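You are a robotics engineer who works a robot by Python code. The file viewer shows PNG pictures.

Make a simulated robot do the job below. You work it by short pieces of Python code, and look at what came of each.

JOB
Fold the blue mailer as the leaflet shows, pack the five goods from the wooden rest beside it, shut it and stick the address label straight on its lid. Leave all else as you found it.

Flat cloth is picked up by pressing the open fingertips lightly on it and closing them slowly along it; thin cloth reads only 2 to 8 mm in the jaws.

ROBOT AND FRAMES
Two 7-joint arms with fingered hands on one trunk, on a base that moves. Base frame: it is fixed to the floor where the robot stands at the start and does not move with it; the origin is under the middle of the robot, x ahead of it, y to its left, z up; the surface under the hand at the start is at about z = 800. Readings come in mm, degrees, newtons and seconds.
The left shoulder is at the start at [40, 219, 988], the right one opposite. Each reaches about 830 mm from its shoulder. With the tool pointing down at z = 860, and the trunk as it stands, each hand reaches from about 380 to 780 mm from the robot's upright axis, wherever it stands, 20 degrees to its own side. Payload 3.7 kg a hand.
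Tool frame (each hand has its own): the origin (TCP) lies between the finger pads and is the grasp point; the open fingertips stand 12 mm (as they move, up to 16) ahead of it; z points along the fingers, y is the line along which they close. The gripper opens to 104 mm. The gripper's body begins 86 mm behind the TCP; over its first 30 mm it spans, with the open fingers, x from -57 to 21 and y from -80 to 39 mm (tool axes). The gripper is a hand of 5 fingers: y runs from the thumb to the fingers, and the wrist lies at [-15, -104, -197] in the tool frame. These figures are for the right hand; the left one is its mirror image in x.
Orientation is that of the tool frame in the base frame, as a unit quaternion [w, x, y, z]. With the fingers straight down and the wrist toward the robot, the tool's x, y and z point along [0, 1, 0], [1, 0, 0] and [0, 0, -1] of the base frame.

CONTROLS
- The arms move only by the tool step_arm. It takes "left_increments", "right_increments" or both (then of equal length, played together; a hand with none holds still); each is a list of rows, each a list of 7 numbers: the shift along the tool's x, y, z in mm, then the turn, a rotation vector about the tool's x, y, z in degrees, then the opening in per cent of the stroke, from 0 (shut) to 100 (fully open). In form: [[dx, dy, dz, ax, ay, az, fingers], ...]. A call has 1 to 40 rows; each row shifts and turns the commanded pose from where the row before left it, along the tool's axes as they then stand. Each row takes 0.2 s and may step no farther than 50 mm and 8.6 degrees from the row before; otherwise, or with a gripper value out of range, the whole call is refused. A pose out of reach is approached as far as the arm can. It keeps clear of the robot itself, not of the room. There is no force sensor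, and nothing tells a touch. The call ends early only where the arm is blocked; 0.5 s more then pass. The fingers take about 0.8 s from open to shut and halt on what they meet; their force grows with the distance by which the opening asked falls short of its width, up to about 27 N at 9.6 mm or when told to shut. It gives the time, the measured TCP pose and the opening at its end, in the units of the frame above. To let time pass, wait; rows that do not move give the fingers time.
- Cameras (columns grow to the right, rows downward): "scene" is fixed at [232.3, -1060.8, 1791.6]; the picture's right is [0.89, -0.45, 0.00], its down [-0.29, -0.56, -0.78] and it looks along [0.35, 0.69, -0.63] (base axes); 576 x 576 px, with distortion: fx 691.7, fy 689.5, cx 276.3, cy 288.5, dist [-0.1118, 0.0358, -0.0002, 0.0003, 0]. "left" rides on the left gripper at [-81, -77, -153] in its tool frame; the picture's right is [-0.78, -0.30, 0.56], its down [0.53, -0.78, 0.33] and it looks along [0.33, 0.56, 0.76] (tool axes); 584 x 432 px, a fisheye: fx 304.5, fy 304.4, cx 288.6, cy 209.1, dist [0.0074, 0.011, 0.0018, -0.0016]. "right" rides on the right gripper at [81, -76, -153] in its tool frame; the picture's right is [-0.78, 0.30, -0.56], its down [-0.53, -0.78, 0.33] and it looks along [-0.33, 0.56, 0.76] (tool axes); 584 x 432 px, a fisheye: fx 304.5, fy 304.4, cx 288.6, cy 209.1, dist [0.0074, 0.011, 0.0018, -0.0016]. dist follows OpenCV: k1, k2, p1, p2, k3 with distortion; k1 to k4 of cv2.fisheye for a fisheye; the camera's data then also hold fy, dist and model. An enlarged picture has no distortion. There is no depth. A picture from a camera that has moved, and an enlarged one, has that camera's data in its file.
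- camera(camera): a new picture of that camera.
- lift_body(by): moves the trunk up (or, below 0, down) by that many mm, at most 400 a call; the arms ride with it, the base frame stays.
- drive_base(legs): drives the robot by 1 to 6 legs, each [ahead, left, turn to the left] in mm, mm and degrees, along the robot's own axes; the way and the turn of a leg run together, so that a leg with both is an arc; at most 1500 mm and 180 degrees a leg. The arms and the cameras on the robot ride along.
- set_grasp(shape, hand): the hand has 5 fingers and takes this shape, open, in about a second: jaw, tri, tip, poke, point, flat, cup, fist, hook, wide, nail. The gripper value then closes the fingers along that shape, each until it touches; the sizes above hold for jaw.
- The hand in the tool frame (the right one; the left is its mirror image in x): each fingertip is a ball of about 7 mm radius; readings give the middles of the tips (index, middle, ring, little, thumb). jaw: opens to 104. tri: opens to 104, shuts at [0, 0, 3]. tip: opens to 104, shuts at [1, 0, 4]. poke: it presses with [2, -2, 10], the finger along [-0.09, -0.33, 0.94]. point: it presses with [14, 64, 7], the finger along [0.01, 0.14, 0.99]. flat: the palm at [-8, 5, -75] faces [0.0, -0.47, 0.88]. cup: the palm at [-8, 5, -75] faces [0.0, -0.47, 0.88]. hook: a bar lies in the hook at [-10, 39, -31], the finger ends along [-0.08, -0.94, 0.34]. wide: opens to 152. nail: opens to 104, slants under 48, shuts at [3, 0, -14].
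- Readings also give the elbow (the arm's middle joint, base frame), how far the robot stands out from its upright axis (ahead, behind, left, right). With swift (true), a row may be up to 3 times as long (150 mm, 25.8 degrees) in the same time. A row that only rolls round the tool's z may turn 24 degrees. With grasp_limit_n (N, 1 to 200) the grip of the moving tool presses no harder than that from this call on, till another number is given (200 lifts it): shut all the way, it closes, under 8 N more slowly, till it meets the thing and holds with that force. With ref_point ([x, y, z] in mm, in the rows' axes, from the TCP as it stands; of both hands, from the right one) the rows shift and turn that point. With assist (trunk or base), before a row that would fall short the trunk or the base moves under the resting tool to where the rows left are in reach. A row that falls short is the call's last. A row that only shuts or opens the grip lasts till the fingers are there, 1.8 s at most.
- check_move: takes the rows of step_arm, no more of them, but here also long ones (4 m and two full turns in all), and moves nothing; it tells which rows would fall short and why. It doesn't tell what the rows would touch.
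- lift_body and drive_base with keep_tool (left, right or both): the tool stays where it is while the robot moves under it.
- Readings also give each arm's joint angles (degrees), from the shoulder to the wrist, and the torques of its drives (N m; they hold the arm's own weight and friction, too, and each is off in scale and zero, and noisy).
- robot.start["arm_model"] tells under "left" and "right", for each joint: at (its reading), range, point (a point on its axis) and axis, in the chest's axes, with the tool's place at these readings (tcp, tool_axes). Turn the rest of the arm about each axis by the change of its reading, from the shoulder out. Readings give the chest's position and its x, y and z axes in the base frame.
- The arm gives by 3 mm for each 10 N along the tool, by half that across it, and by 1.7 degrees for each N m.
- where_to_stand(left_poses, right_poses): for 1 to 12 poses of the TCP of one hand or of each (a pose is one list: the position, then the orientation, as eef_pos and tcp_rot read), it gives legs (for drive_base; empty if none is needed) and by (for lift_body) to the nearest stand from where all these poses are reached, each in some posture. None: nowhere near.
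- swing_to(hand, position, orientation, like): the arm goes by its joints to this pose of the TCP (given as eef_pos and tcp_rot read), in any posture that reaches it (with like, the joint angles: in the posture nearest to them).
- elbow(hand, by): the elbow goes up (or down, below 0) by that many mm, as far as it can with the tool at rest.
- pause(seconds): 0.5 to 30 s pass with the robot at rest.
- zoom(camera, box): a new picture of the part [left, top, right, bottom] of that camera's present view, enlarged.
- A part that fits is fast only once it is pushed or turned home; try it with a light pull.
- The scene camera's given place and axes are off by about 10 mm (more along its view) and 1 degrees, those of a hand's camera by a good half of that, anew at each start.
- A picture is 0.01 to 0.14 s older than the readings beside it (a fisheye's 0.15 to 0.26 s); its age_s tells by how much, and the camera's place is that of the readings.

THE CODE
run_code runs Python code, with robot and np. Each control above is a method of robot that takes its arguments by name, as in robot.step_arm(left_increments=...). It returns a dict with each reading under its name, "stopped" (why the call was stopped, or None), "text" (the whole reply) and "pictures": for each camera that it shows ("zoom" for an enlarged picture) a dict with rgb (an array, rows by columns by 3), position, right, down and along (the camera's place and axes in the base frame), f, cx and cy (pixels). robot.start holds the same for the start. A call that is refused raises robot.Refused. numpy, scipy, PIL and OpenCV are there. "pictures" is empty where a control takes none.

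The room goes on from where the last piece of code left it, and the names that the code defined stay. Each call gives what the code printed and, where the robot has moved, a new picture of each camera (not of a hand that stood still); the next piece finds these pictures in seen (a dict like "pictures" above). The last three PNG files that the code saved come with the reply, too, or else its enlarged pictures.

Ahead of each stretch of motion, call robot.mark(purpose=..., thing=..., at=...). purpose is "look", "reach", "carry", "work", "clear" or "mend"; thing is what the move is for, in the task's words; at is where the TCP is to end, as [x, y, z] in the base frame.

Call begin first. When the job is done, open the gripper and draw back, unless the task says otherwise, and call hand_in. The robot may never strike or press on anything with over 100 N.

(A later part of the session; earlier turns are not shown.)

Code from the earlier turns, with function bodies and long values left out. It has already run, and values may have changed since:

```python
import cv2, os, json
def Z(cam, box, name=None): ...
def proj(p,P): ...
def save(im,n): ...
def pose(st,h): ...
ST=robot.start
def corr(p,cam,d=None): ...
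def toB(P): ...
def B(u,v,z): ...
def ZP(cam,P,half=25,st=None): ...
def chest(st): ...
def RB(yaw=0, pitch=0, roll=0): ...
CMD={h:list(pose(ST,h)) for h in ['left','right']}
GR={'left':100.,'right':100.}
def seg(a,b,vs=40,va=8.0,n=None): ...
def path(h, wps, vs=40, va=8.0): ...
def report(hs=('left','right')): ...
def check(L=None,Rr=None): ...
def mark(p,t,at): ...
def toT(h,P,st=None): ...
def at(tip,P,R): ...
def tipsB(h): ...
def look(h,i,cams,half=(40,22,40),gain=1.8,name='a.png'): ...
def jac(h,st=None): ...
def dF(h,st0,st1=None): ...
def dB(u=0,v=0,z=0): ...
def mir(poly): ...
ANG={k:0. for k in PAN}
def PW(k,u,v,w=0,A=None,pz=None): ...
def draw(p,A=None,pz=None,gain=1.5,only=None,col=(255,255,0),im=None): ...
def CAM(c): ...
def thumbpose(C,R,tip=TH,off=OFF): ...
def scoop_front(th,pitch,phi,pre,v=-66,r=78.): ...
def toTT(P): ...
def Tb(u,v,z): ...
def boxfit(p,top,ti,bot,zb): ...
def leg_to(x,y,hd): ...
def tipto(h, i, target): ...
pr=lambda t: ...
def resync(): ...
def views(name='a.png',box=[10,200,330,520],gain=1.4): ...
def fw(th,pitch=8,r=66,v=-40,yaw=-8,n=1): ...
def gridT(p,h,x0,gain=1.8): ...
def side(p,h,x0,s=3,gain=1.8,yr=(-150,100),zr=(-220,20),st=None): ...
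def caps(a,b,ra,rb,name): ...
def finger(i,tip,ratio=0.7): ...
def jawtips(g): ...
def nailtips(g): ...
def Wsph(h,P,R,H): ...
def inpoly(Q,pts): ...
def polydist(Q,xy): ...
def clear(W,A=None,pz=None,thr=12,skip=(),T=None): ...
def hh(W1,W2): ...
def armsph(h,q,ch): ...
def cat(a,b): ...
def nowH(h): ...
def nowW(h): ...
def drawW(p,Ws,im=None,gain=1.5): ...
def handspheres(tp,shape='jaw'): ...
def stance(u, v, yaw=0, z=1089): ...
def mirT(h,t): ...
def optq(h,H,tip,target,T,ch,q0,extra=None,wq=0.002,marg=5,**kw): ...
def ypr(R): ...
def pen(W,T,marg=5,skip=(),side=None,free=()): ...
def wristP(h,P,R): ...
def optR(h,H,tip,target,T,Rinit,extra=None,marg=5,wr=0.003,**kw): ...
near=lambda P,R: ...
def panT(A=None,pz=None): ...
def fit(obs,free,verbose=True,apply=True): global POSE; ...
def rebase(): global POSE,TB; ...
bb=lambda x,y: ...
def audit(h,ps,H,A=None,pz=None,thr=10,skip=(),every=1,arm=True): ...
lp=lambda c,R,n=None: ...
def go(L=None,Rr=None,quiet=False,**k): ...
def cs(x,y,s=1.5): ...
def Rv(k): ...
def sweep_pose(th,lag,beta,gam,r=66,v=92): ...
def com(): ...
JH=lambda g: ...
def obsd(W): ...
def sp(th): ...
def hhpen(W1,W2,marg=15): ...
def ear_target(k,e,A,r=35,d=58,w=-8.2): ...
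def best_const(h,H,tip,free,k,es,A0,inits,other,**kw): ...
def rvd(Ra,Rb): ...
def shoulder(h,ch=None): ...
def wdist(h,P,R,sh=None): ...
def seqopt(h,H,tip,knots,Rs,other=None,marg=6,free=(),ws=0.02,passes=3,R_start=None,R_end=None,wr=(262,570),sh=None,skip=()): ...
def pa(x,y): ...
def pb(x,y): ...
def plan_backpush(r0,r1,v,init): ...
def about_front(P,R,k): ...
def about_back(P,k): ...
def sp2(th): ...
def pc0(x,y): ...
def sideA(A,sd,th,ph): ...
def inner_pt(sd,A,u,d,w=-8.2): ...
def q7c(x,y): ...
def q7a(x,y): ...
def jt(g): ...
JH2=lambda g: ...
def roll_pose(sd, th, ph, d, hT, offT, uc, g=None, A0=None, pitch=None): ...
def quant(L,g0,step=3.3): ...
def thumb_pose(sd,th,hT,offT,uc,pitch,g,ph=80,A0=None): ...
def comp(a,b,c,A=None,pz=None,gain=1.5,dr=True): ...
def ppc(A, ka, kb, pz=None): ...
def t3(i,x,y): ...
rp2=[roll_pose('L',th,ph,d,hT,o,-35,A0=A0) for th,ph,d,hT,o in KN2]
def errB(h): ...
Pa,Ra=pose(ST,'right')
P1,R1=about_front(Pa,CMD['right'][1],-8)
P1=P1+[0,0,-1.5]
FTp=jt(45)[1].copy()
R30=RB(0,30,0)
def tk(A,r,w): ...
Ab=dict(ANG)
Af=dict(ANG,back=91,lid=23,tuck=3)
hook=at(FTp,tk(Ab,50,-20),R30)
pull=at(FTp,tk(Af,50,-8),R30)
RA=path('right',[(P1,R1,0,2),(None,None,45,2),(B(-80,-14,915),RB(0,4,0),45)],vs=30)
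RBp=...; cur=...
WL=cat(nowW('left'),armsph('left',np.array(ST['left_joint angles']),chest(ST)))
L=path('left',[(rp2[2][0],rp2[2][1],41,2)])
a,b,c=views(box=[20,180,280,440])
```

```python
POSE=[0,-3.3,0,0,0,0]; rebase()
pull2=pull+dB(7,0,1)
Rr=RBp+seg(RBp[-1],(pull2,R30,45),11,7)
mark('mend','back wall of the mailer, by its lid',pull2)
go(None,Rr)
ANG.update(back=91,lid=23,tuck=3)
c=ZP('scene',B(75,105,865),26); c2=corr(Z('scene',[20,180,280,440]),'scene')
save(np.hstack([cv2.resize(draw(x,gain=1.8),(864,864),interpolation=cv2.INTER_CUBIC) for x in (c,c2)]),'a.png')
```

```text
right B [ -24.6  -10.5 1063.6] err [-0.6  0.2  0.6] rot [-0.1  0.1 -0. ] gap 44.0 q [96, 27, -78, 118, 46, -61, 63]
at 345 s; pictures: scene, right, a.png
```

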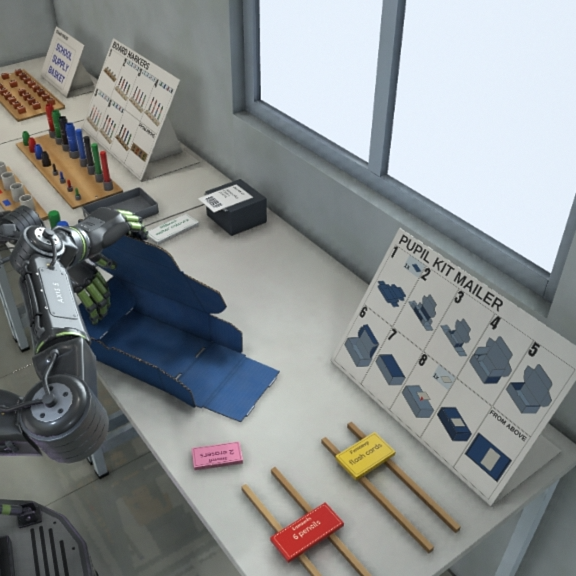

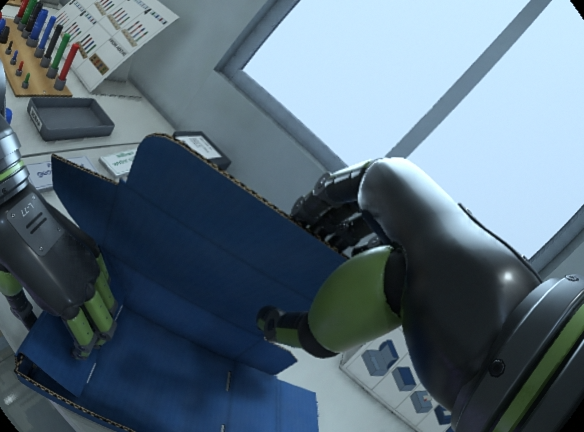

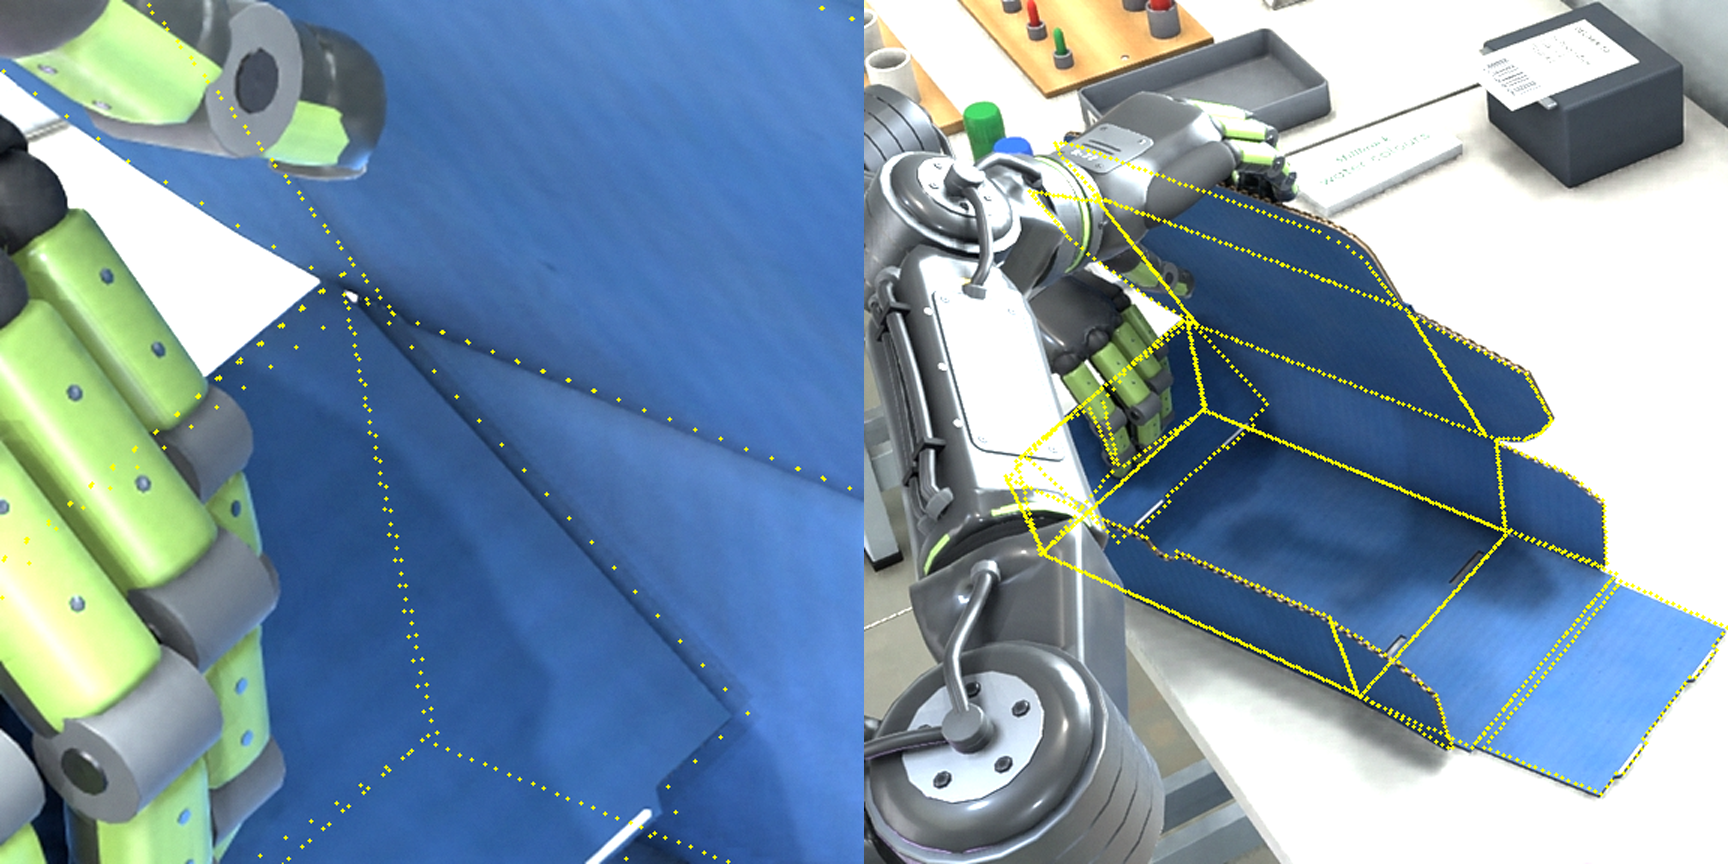

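```python
Pc=CMD['right'][0]
Rr=path('right',[(Pc+dB(42,0,8),None,None)],vs=7)
cur=Rr[-1]
for w in ((Pc+dB(44,0,50),R30,45),(Pc+dB(-10,0,50),R30,45),(B(-70,-12,1030),RB(0,16,0),45),(B(-86,-12,915),RB(0,8,0),45)): Rr+=seg(cur,w,40,7); cur=w
audit('right',Rr[6:],JH2,dict(ANG,back=88,lid=22,front=80),thr=10,skip=('floor','table'),every=2)
mark('reach','front wall of the mailer',Rr[-1][0])
go(None,Rr)
ANG.update(back=87,lid=22,tuck=2)
c=ZP('scene',B(75,105,865),26); c2=corr(Z('scene',[20,180,280,440]),'scene')
save(np.hstack([cv2.resize(draw(x,gain=1.8),(864,864),interpolation=cv2.INTER_CUBIC) for x in (c,c2)]),'a.png')
```

```text
0 ik 0 [97, 21, -79, 108, 47, -58, 59] []
2 ik 0 [101, 20, -76, 105, 53, -59, 56] [('tuck', 'thumbT', -3.7)]
4 ik 0 [102, 27, -74, 116, 54, -63, 60] []
6 ik 0 [100, 28, -77, 119, 59, -66, 59] []
8 ik 0 [96, 29, -82, 121, 58, -67, 59] []
10 ik 0 [89, 29, -88, 121, 52, -66, 60] []
right B [-86.8 -12.  912.9] err [-0.8 -0.  -2.1] rot [-0.1 -0.1 -0.2] gap 44.0 q [90, 29, -89, 122, 52, -65, 61]
at 349 s; pictures: scene, right, a.png
```

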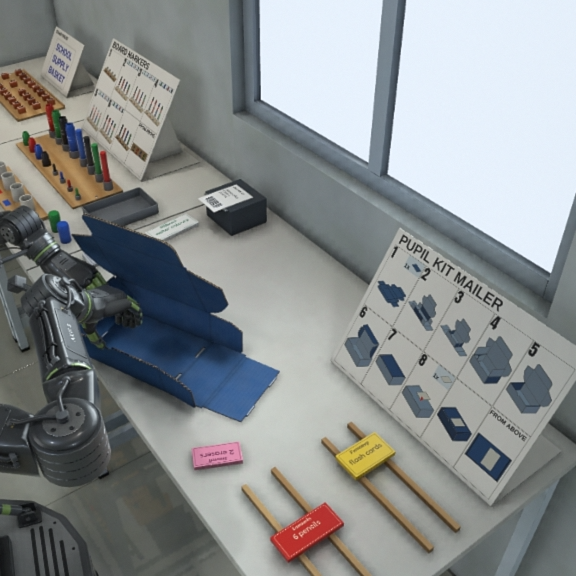

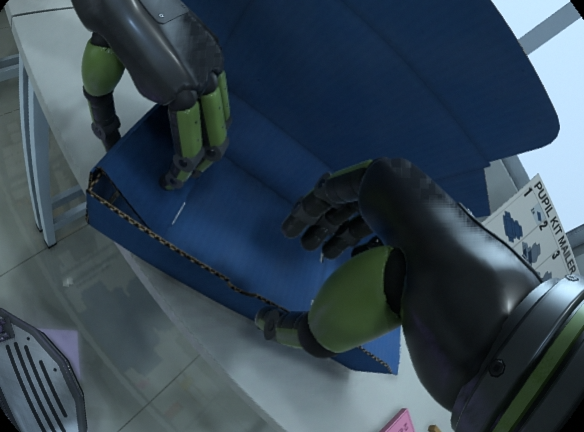

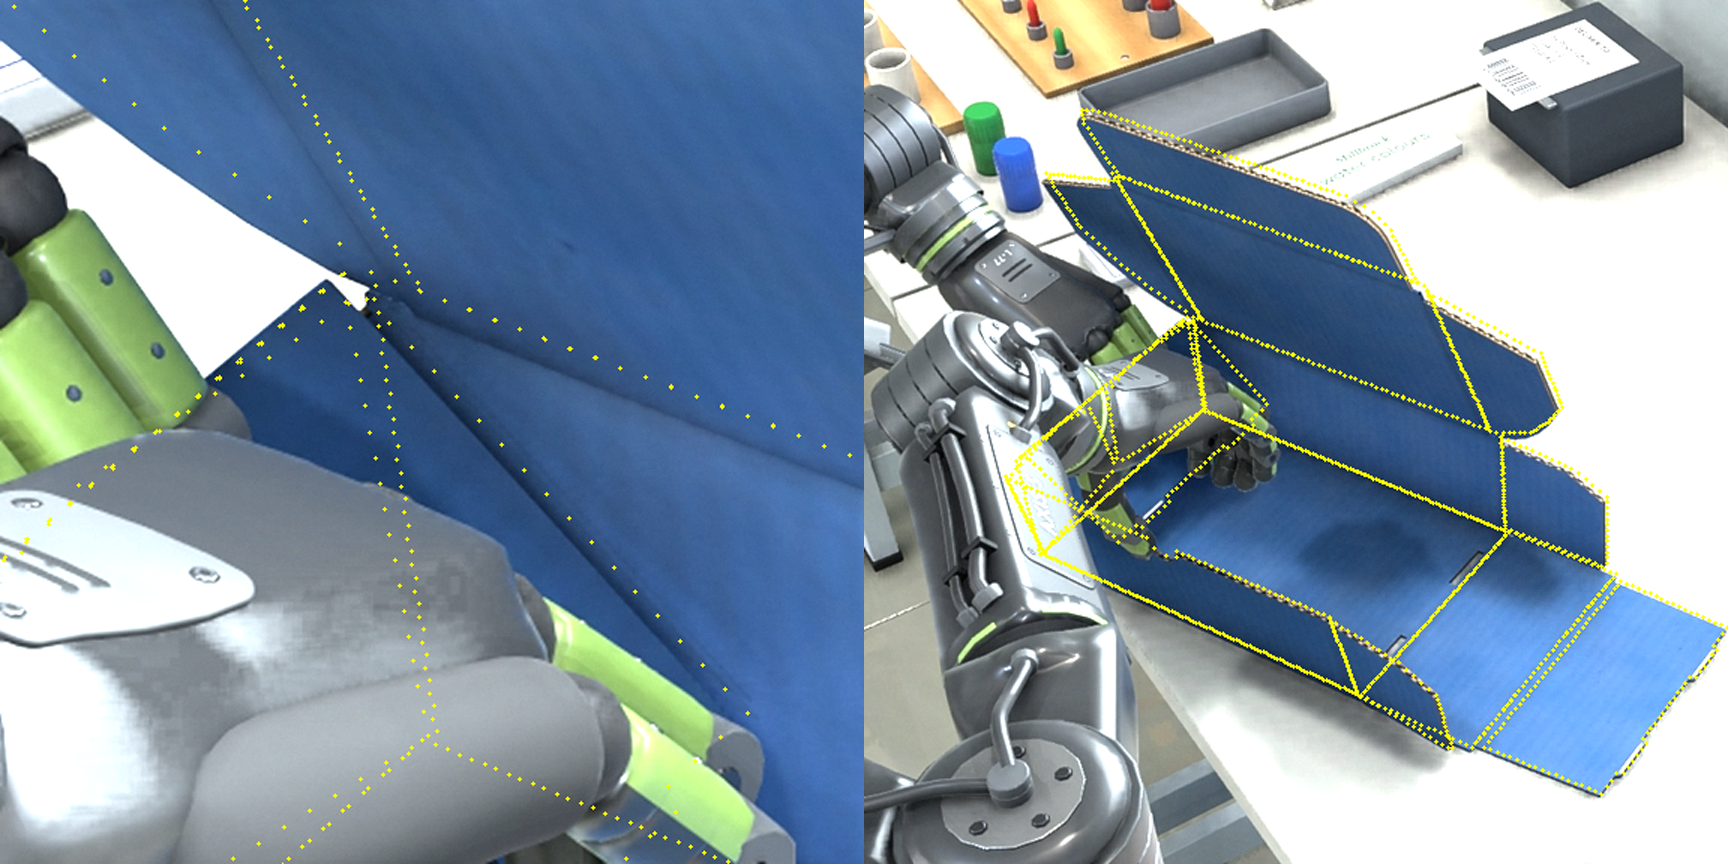

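```python
ANG.update(back=89,lid=21)
Rg=RB(0,9,0); Pg=PW('front',-79.5-43,-12,0)
Rr=path('right',[(Pg,Rg,45)],vs=30)+[(Pg,Rg,0.)]
mark('reach','front wall of the mailer',Pg)
go(None,Rr); print(tipsB('right'))
Pa,Ra=pose(ST,'right'); P1,R1=about_front(Pa,Rg,9.5)
Rr=path('right',[(Pa+[0,0,-4],None,0,1),(P1+[0,0,-5.5],R1,0,3)])
mark('work','front wall of the mailer',P1)
go(None,Rr); print(tipsB('right'),tipsB('left')[[1,4]])
ANG.update(front=89.5)
c=ZP('scene',B(75,105,865),26); a=ZP('right',B(-70,105,865),60); b=ZP('left',B(-75,115,850),55)
save(np.hstack([cv2.resize(draw(x,gain=2.0),(640,640),interpolation=cv2.INTER_CUBIC) for x in (c,a,b)]),'a.png')
```

```text
right B [-87.8 -11.7 844.2] err [-0.9  0.3  0.5] rot [-0.3  0.2 -0.1] gap 0.1 q [80, 29, -94, 121, 38, -62, 63]
[[-81.5  -5.4 841.3]
 [-81.1 -22.5 841.3]
 [-82.2 -39.5 845.3]
 [-84.8 -54.7 856.5]
 [-96.3 -10.8 839.8]]
right B [-80.7 -12.5 842.5] err [-0.1 -0.8  3. ] rot [-0.4 -0.3  0.6] gap 0.1 q [85, 24, -94, 113, 53, -63, 57]
[[-75.2  -8.4 839.6]
 [-75.5 -22.5 838.4]
 [-76.1 -39.8 842.6]
 [-77.6 -55.  854.6]
 [-88.  -12.3 839.4]] [[-25.1  79.5 861.7]
 [-36.3 131.6 851.1]]
at 353 s; pictures: scene, right, a.png
```

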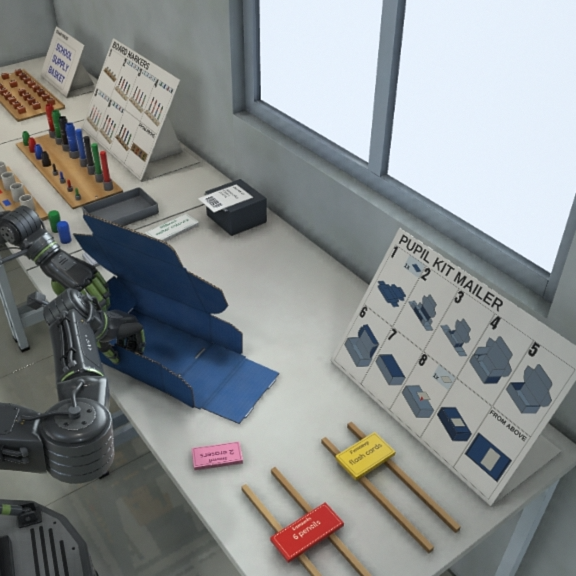

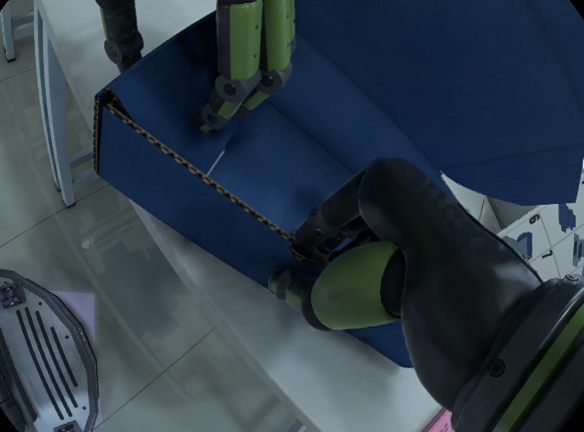

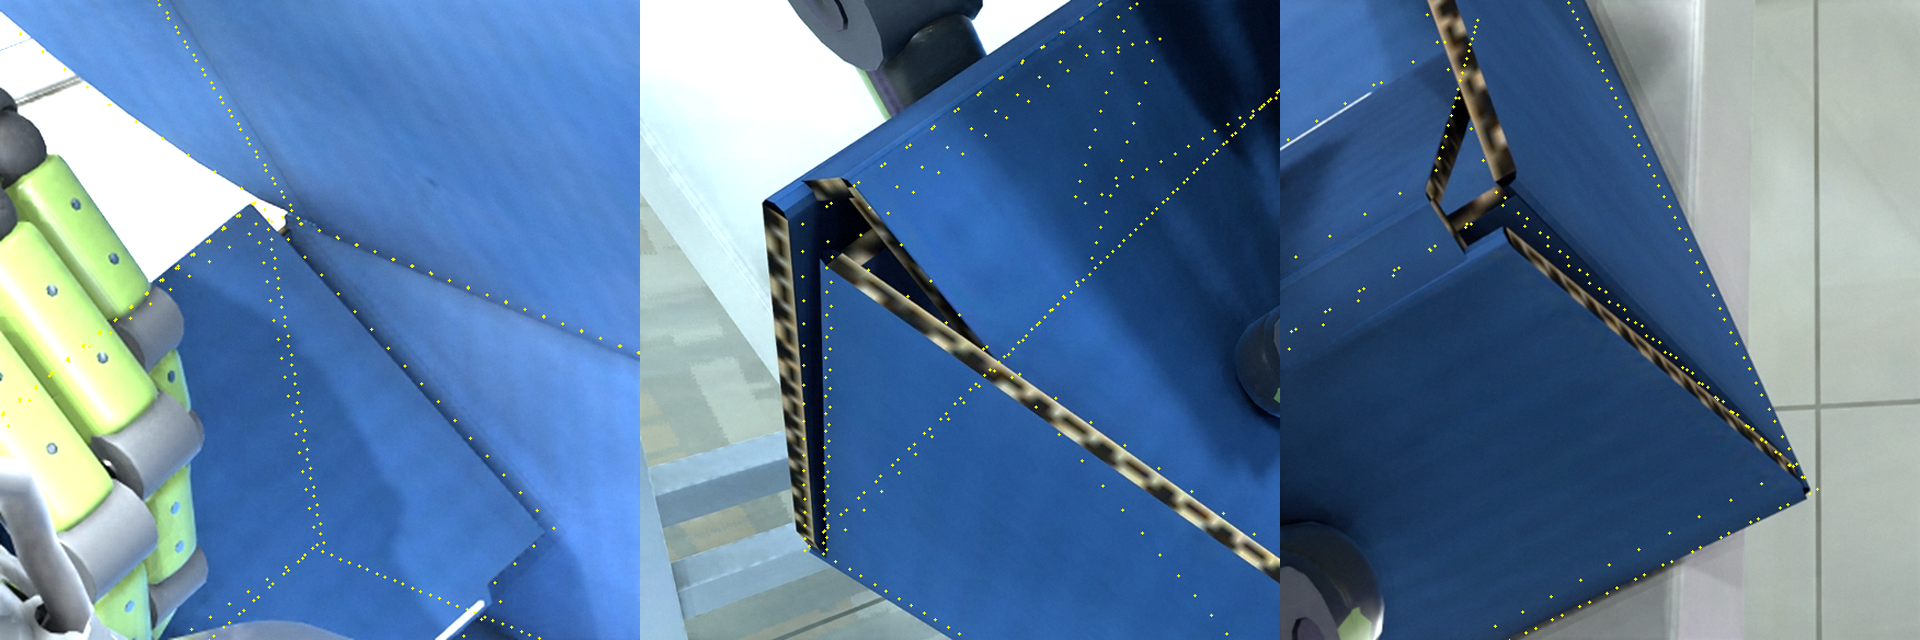

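```python
A0=dict(ANG)
KN2=[(90,140,50,42,-1.5),(90,152,50,37,-1.5),(90,163,50,32,-1.5)]
rp3=[roll_pose('L',th,ph,d,hT,o,-35,A0=A0) for th,ph,d,hT,o in KN2]
mark('work','left inner side wall of the mailer',rp3[-1][0]); st2=ST
for grp in (rp3[:2],rp3[2:3]):
    L=quant(path('left',[(r_[0],r_[1],r_[2]-1) for r_ in grp],vs=6,va=4),GR['left'])
    go(L); print([round(x[2]) for x in L],tipsB('left')[[1,4]],dF('left',st2))
    ANG.update(grp[-1][3])
    if errB('left')[2]>4.5: print('resists'); break
c=ZP('scene',B(60,100,850),32); a=ZP('right',B(-20,100,840),90)
save(np.hstack([cv2.resize(draw(x,gain=2.2),(864,864),interpolation=cv2.INTER_CUBIC) for x in (c,a)]),'a.png')
```

```text
left B [-35.4 108.4 846.5] err [-0.4 -0.2 -0.6] rot [ 0.2 -0.4  0. ] gap 32.7 q [26, 52, -26, 132, 63, -75, 4]
[37, 34, 30, 26] [[-24.7  86.7 844.9]
 [-35.1 128.8 843.3]] [ 0.6 -4.3 -2.3]
left B [-33.7 114.  842.3] err [1.3 1.4 1.3] rot [ 0.4 -0.5  0. ] gap 21.2 q [24, 53, -26, 132, 63, -73, 3]
[22, 18] [[-22.7 101.  842.5]
 [-32.3 125.  841.5]] [ -0.4 -11.1  -4.7]
at 356 s; pictures: scene, left, a.png
```

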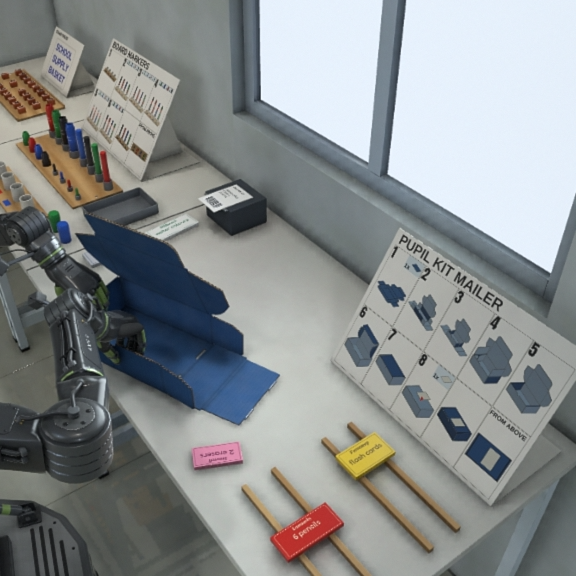

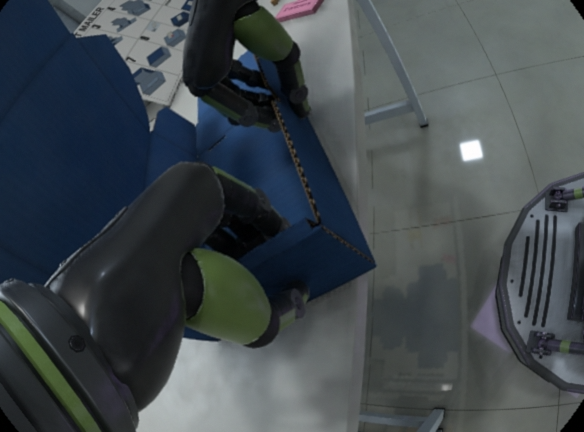

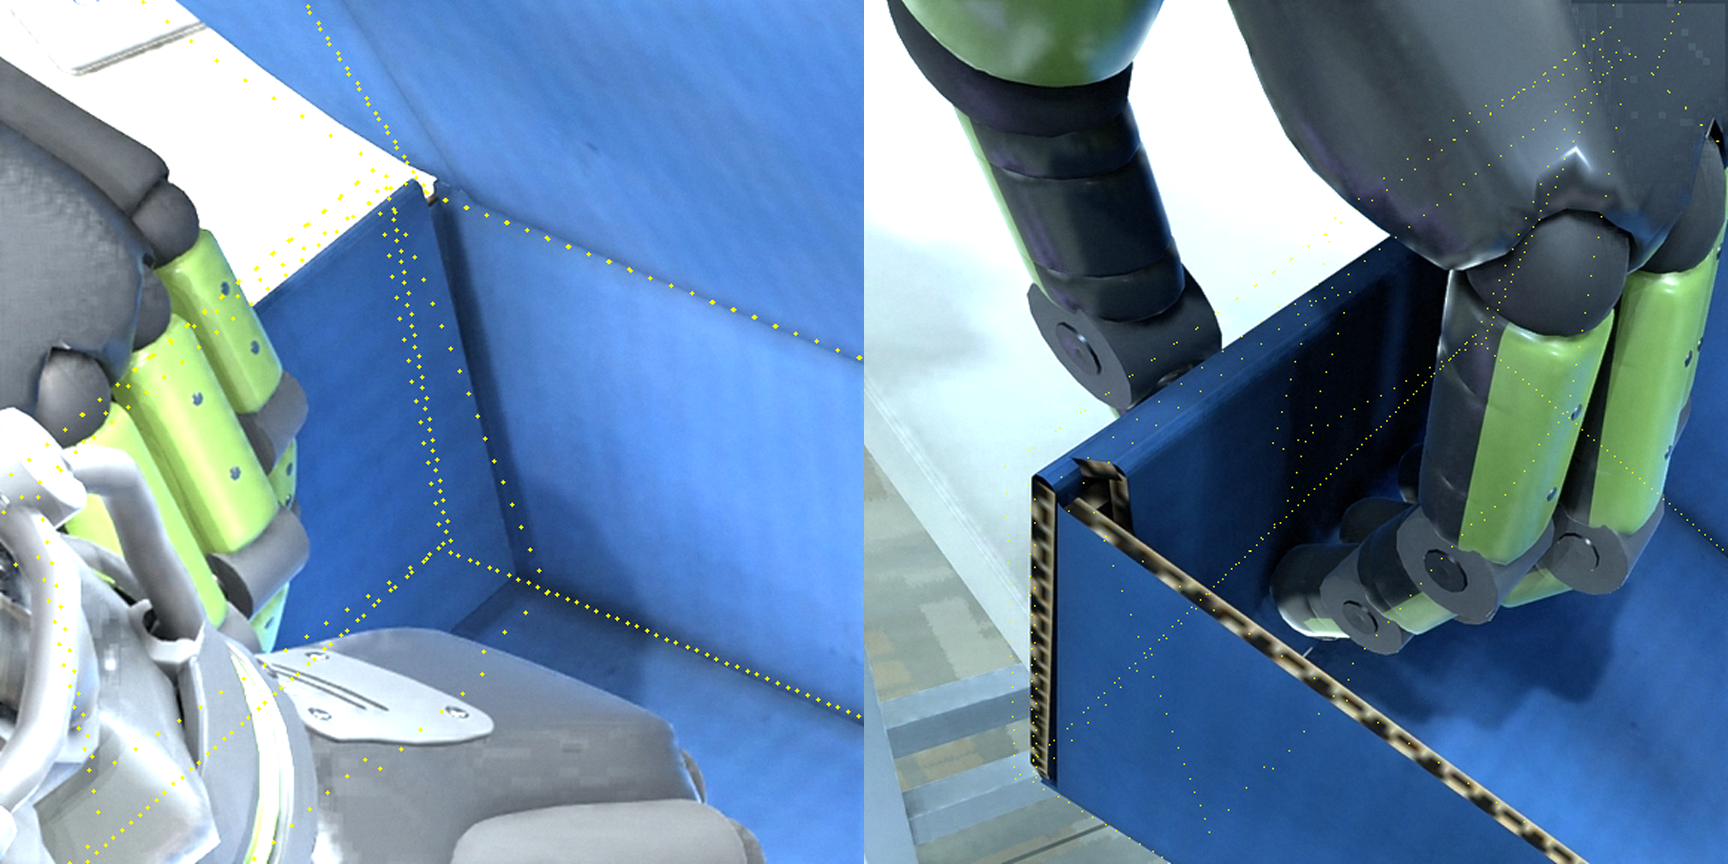

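```python
Rq=RB(-90,1,0)
L=[(B(-35,116.5,837),RB(-90,2,0),12.),(B(-35,118.5,835),Rq,6.),(B(-35,119,835),Rq,0.),(B(-35,119,835),Rq,0.)]
mark('work','left inner side wall of the mailer',L[-1][0])
go(L); print(tipsB('left'),dF('left',st2))
ANG.update(oL=90,sL=90,iL=90)
c=ZP('scene',B(60,100,850),32); a=ZP('right',B(-20,100,840),90); b=ZP('left',B(-75,115,850),55)
save(np.hstack([cv2.resize(draw(x,gain=2.2),(640,640),interpolation=cv2.INTER_CUBIC) for x in (c,a,b)]),'a.png')
```

```text
left B [-35.1 118.3 840.5] err [-0.1 -0.7  5.5] rot [-0.3 -0.4  0.2] gap 16.5 q [26, 53, -27, 132, 63, -76, 4]
[[-40.5 107.7 838.6]
 [-24.3 106.6 838.8]
 [ -9.  105.6 841.5]
 [  7.9 105.1 852.5]
 [-34.  125.5 840.3]] [ -1.   -4.4 -10. ]
at 357 s; pictures: scene, left, a.png
```

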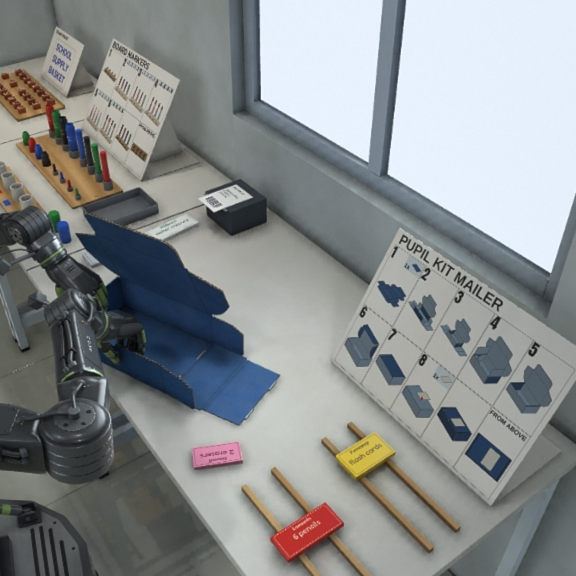

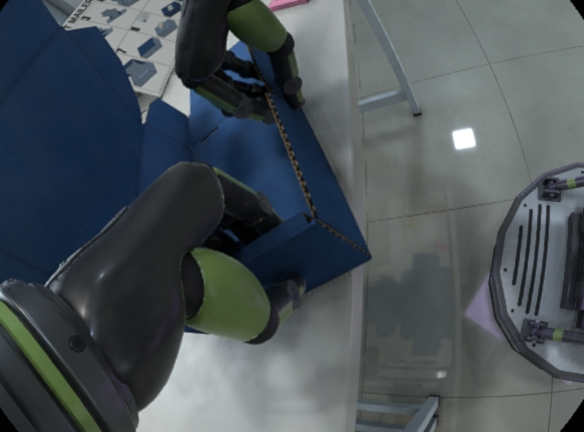

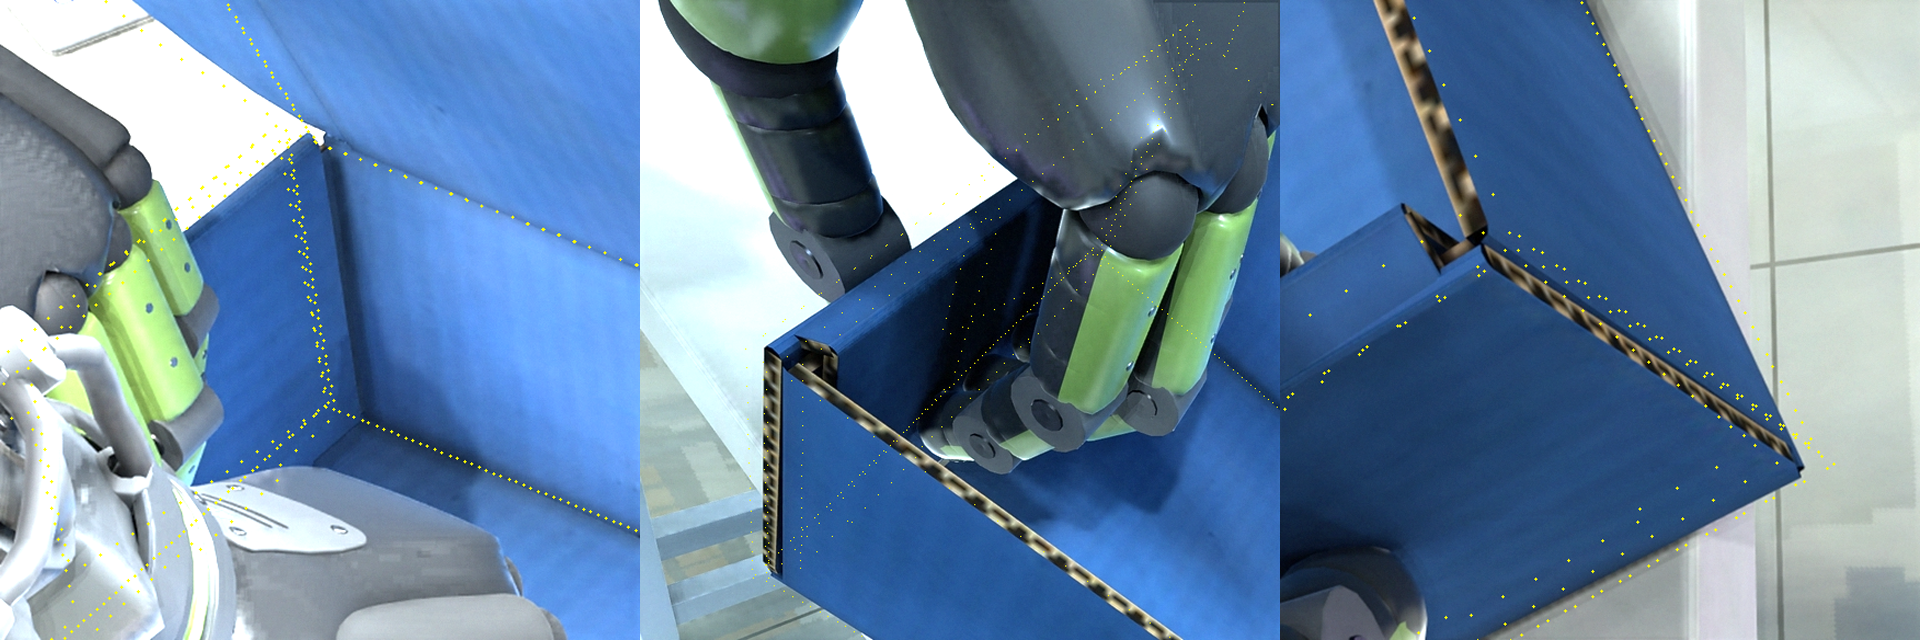

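```python
POSE=[0.5,-4,0,0,0,0]; rebase()
c=ZP('scene',B(50,115,805),12); a=ZP('right',B(-75,119,878),20); a2=ZP('right',B(-20,116,810),35)
save(np.hstack([cv2.resize(draw(x,gain=3.0),(640,640),interpolation=cv2.INTER_CUBIC) for x in (c,a,a2)]),'a.png')
```

```text
at 357 s; pictures: a.png
```

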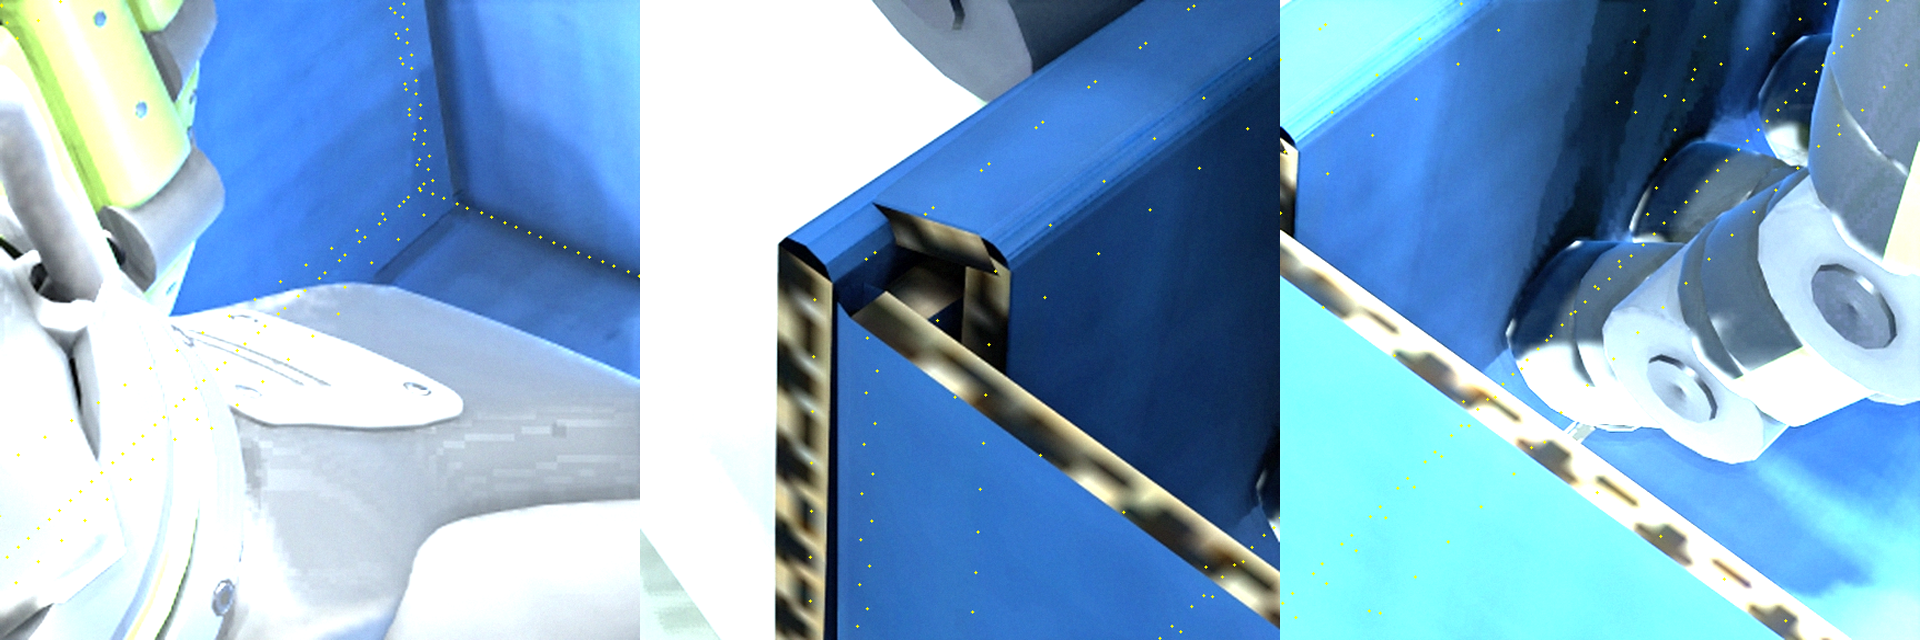

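```python
Pc=CMD['left'][0]
L=path('left',[(Pc+dB(0,0.5,-8),RB(-90,-6,0),0,4)])
mark('work','left inner side wall of the mailer',L[-1][0])
go(L); print(tipsB('left'),dF('left',st2))
c=ZP('scene',B(50,115,805),12); a=ZP('right',B(-75,119,878),20); a2=ZP('right',B(-20,116,810),35)
save(np.hstack([cv2.resize(draw(x,gain=g),(640,640),interpolation=cv2.INTER_CUBIC) for x,g in ((c,2.2),(a,3.0),(a2,2.0))]),'a.png')
```

```text
left B [-35.6 121.1 839.2] err [-0.1 -2.4 12.2] rot [-0.7 -0.7  0.3] gap 16.5 q [33, 49, -32, 129, 63, -85, 6]
[[-41.4 111.  837.5]
 [-24.2 110.1 837.3]
 [ -7.3 109.8 839.6]
 [  7.5 106.8 849.8]
 [-34.7 128.7 840.7]] [  0.1  -4.3 -23.5]
at 359 s; pictures: scene, left, a.png
```

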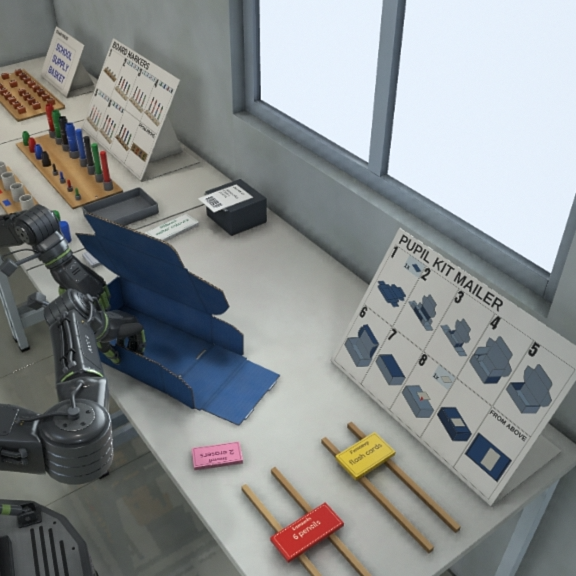

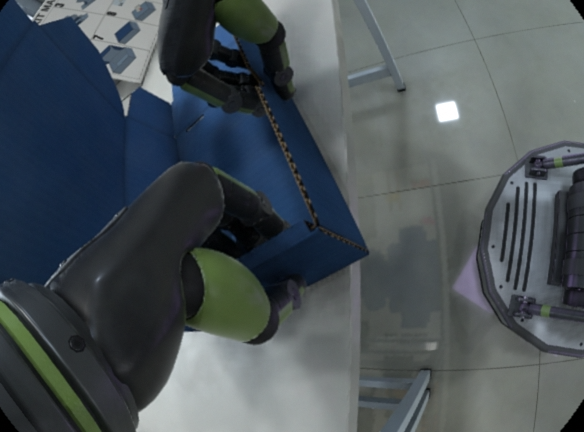

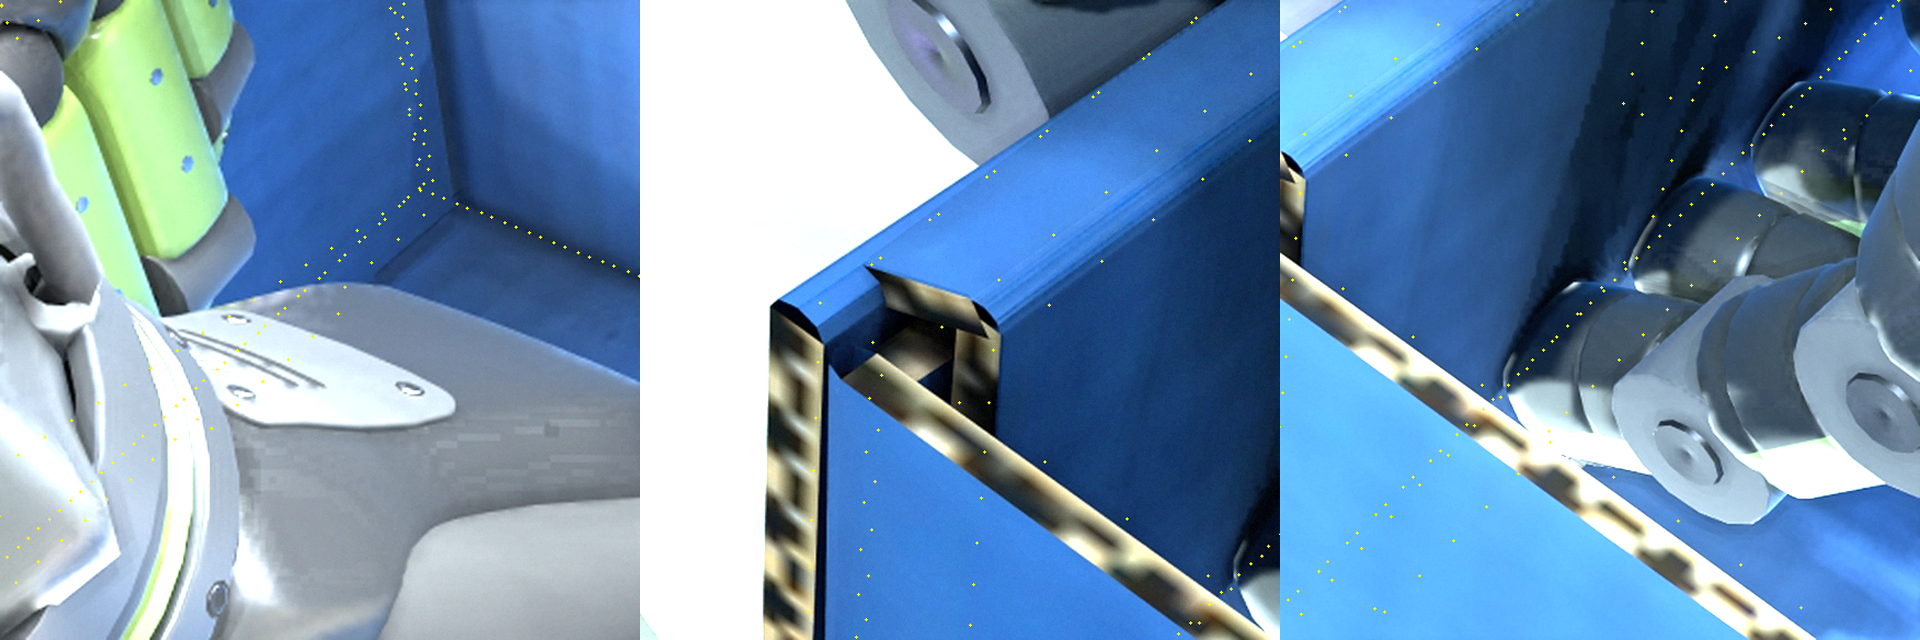

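```python
import inspect
a,b,c=views(); report(); print(tipsB('left'),tipsB('right'))
```

```text
left B [-35.6 121.1 839.2] err [-0.1 -2.4 12.2] rot [-0.7 -0.7  0.3] gap 16.5 q [33, 49, -32, 129, 63, -85, 6]
right B [-80.7  -8.8 841.7] err [ 0.4 -1.1  2.2] rot [-0.3 -0.2  0.6] gap 0.1 q [85, 24, -94, 113, 53, -63, 56]
[[-41.4 111.  837.5]
 [-24.2 110.1 837.3]
 [ -7.3 109.8 839.6]
 [  7.5 106.8 849.8]
 [-34.7 128.7 840.7]] [[-75.5  -2.8 839. ]
 [-75.8 -22.3 838.9]
 [-76.4 -36.6 841.6]
 [-77.1 -52.2 854.6]
 [-87.6  -8.8 840. ]]
at 359 s; pictures: a.png
```

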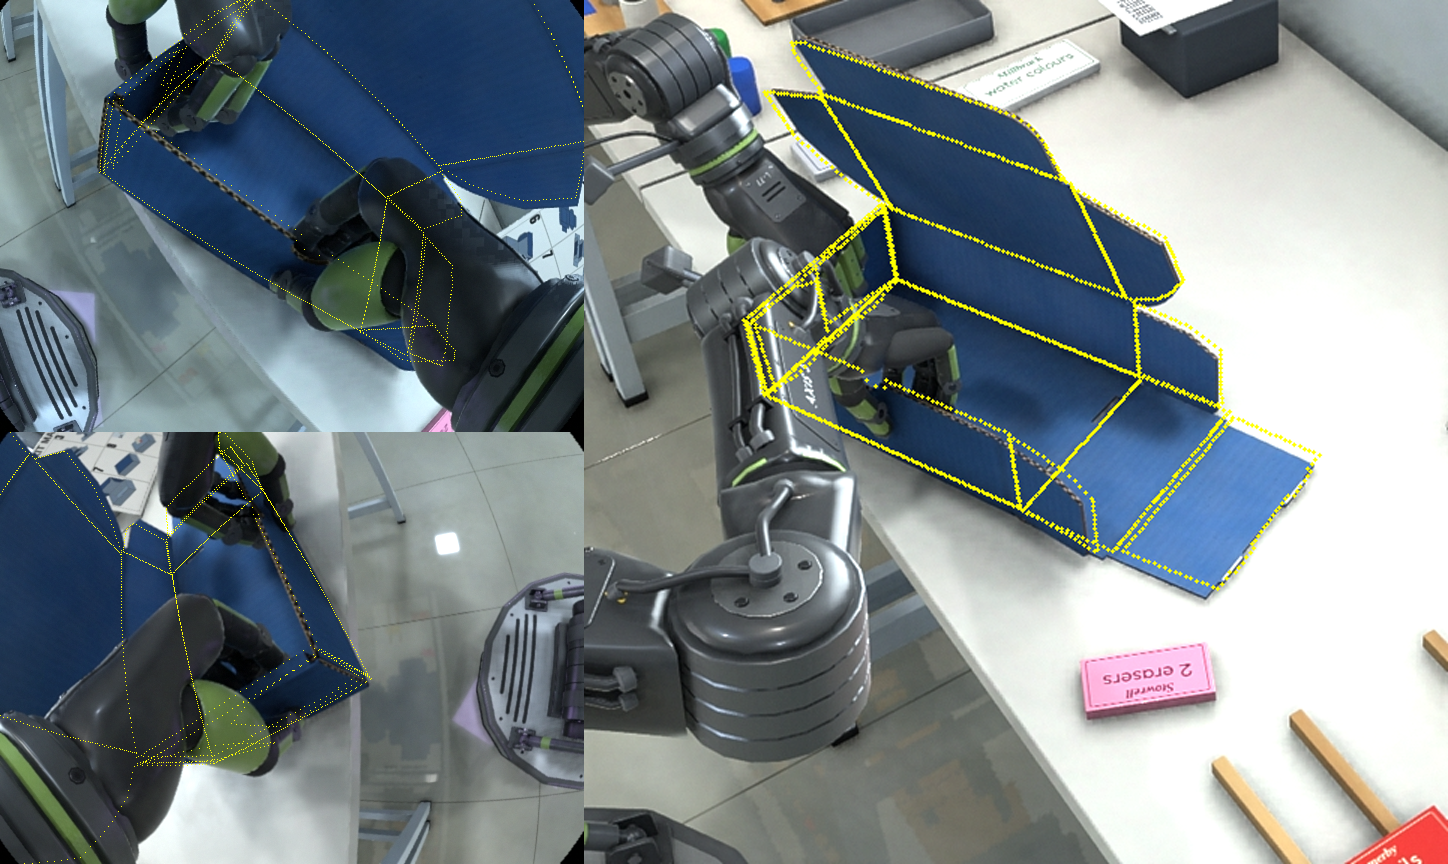

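```python
p1=ZP('right',B(-42,117,803),36); p2=ZP('right',B(42,117,803),36); p3=ZP('scene',B(42,117,803),24)
def G(p,g=2.2): return np.ascontiguousarray(np.clip(p['rgb']*float(g),0,255).astype(np.uint8))
def slotov(p,im):
    for su in(-1,1):
      for sv in (-1,1):
        for du in np.linspace(-14,14,8):
            for dv in (-2,2):
                x=proj(p,B(su*42+du,sv*117.4+dv,802.4))
                if np.isfinite(x).all() and abs(x).max()<3000: cv2.circle(im,(int(x[0]),int(x[1])),1,(255,0,0),-1)
    return im
print([p['rgb'].shape for p in (p1,p2,p3)])
save(np.hstack([cv2.resize(slotov(p,G(p)),(640,640)) for p in (p1,p2,p3)]),'a.png')
```

```text
[(584, 584, 3), (584, 584, 3), (576, 576, 3)]
at 359 s; pictures: a.png
```

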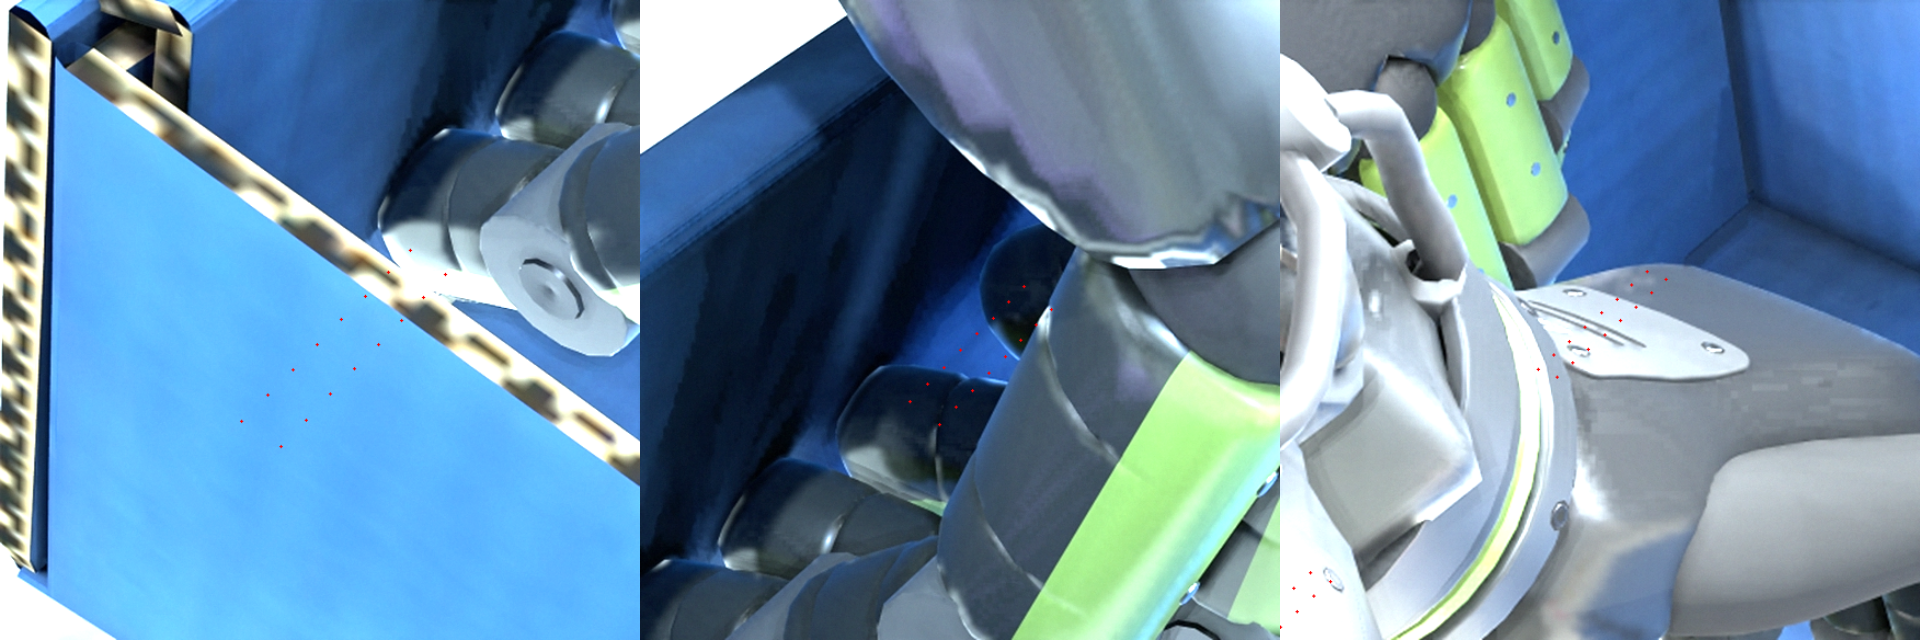

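```python
P,R=CMD['left']; P2=P+dB(0,-1.5,11)
mark('work','mailer left inner wall: light test of the tabs',P2)
go(L=path('left',[(P2,R,0,2),(P2,R,30,1)]))
print(tipsB('left'))
p1=ZP('right',B(-70,117,860),50); p2=ZP('left',B(-60,117,860),50); p3=ZP('scene',B(62,117,830),30)
save(np.hstack([cv2.resize(draw(p,gain=1.8,only=['iL','oL']),(640,640)) for p in (p1,p2,p3)]),'a.png')
```

```text
left B [-36.5 120.  837.6] err [-1.  -2.  -0.4] rot [ 0.  -0.3  0.3] gap 31.9 q [33, 49, -32, 129, 63, -86, 6]
[[-41.9  96.6 831.3]
 [-25.4  95.2 830.4]
 [ -7.9  97.4 833.5]
 [  6.5  94.5 846.9]
 [-36.7 144.6 836.9]]
at 360 s; pictures: scene, left, a.png
```

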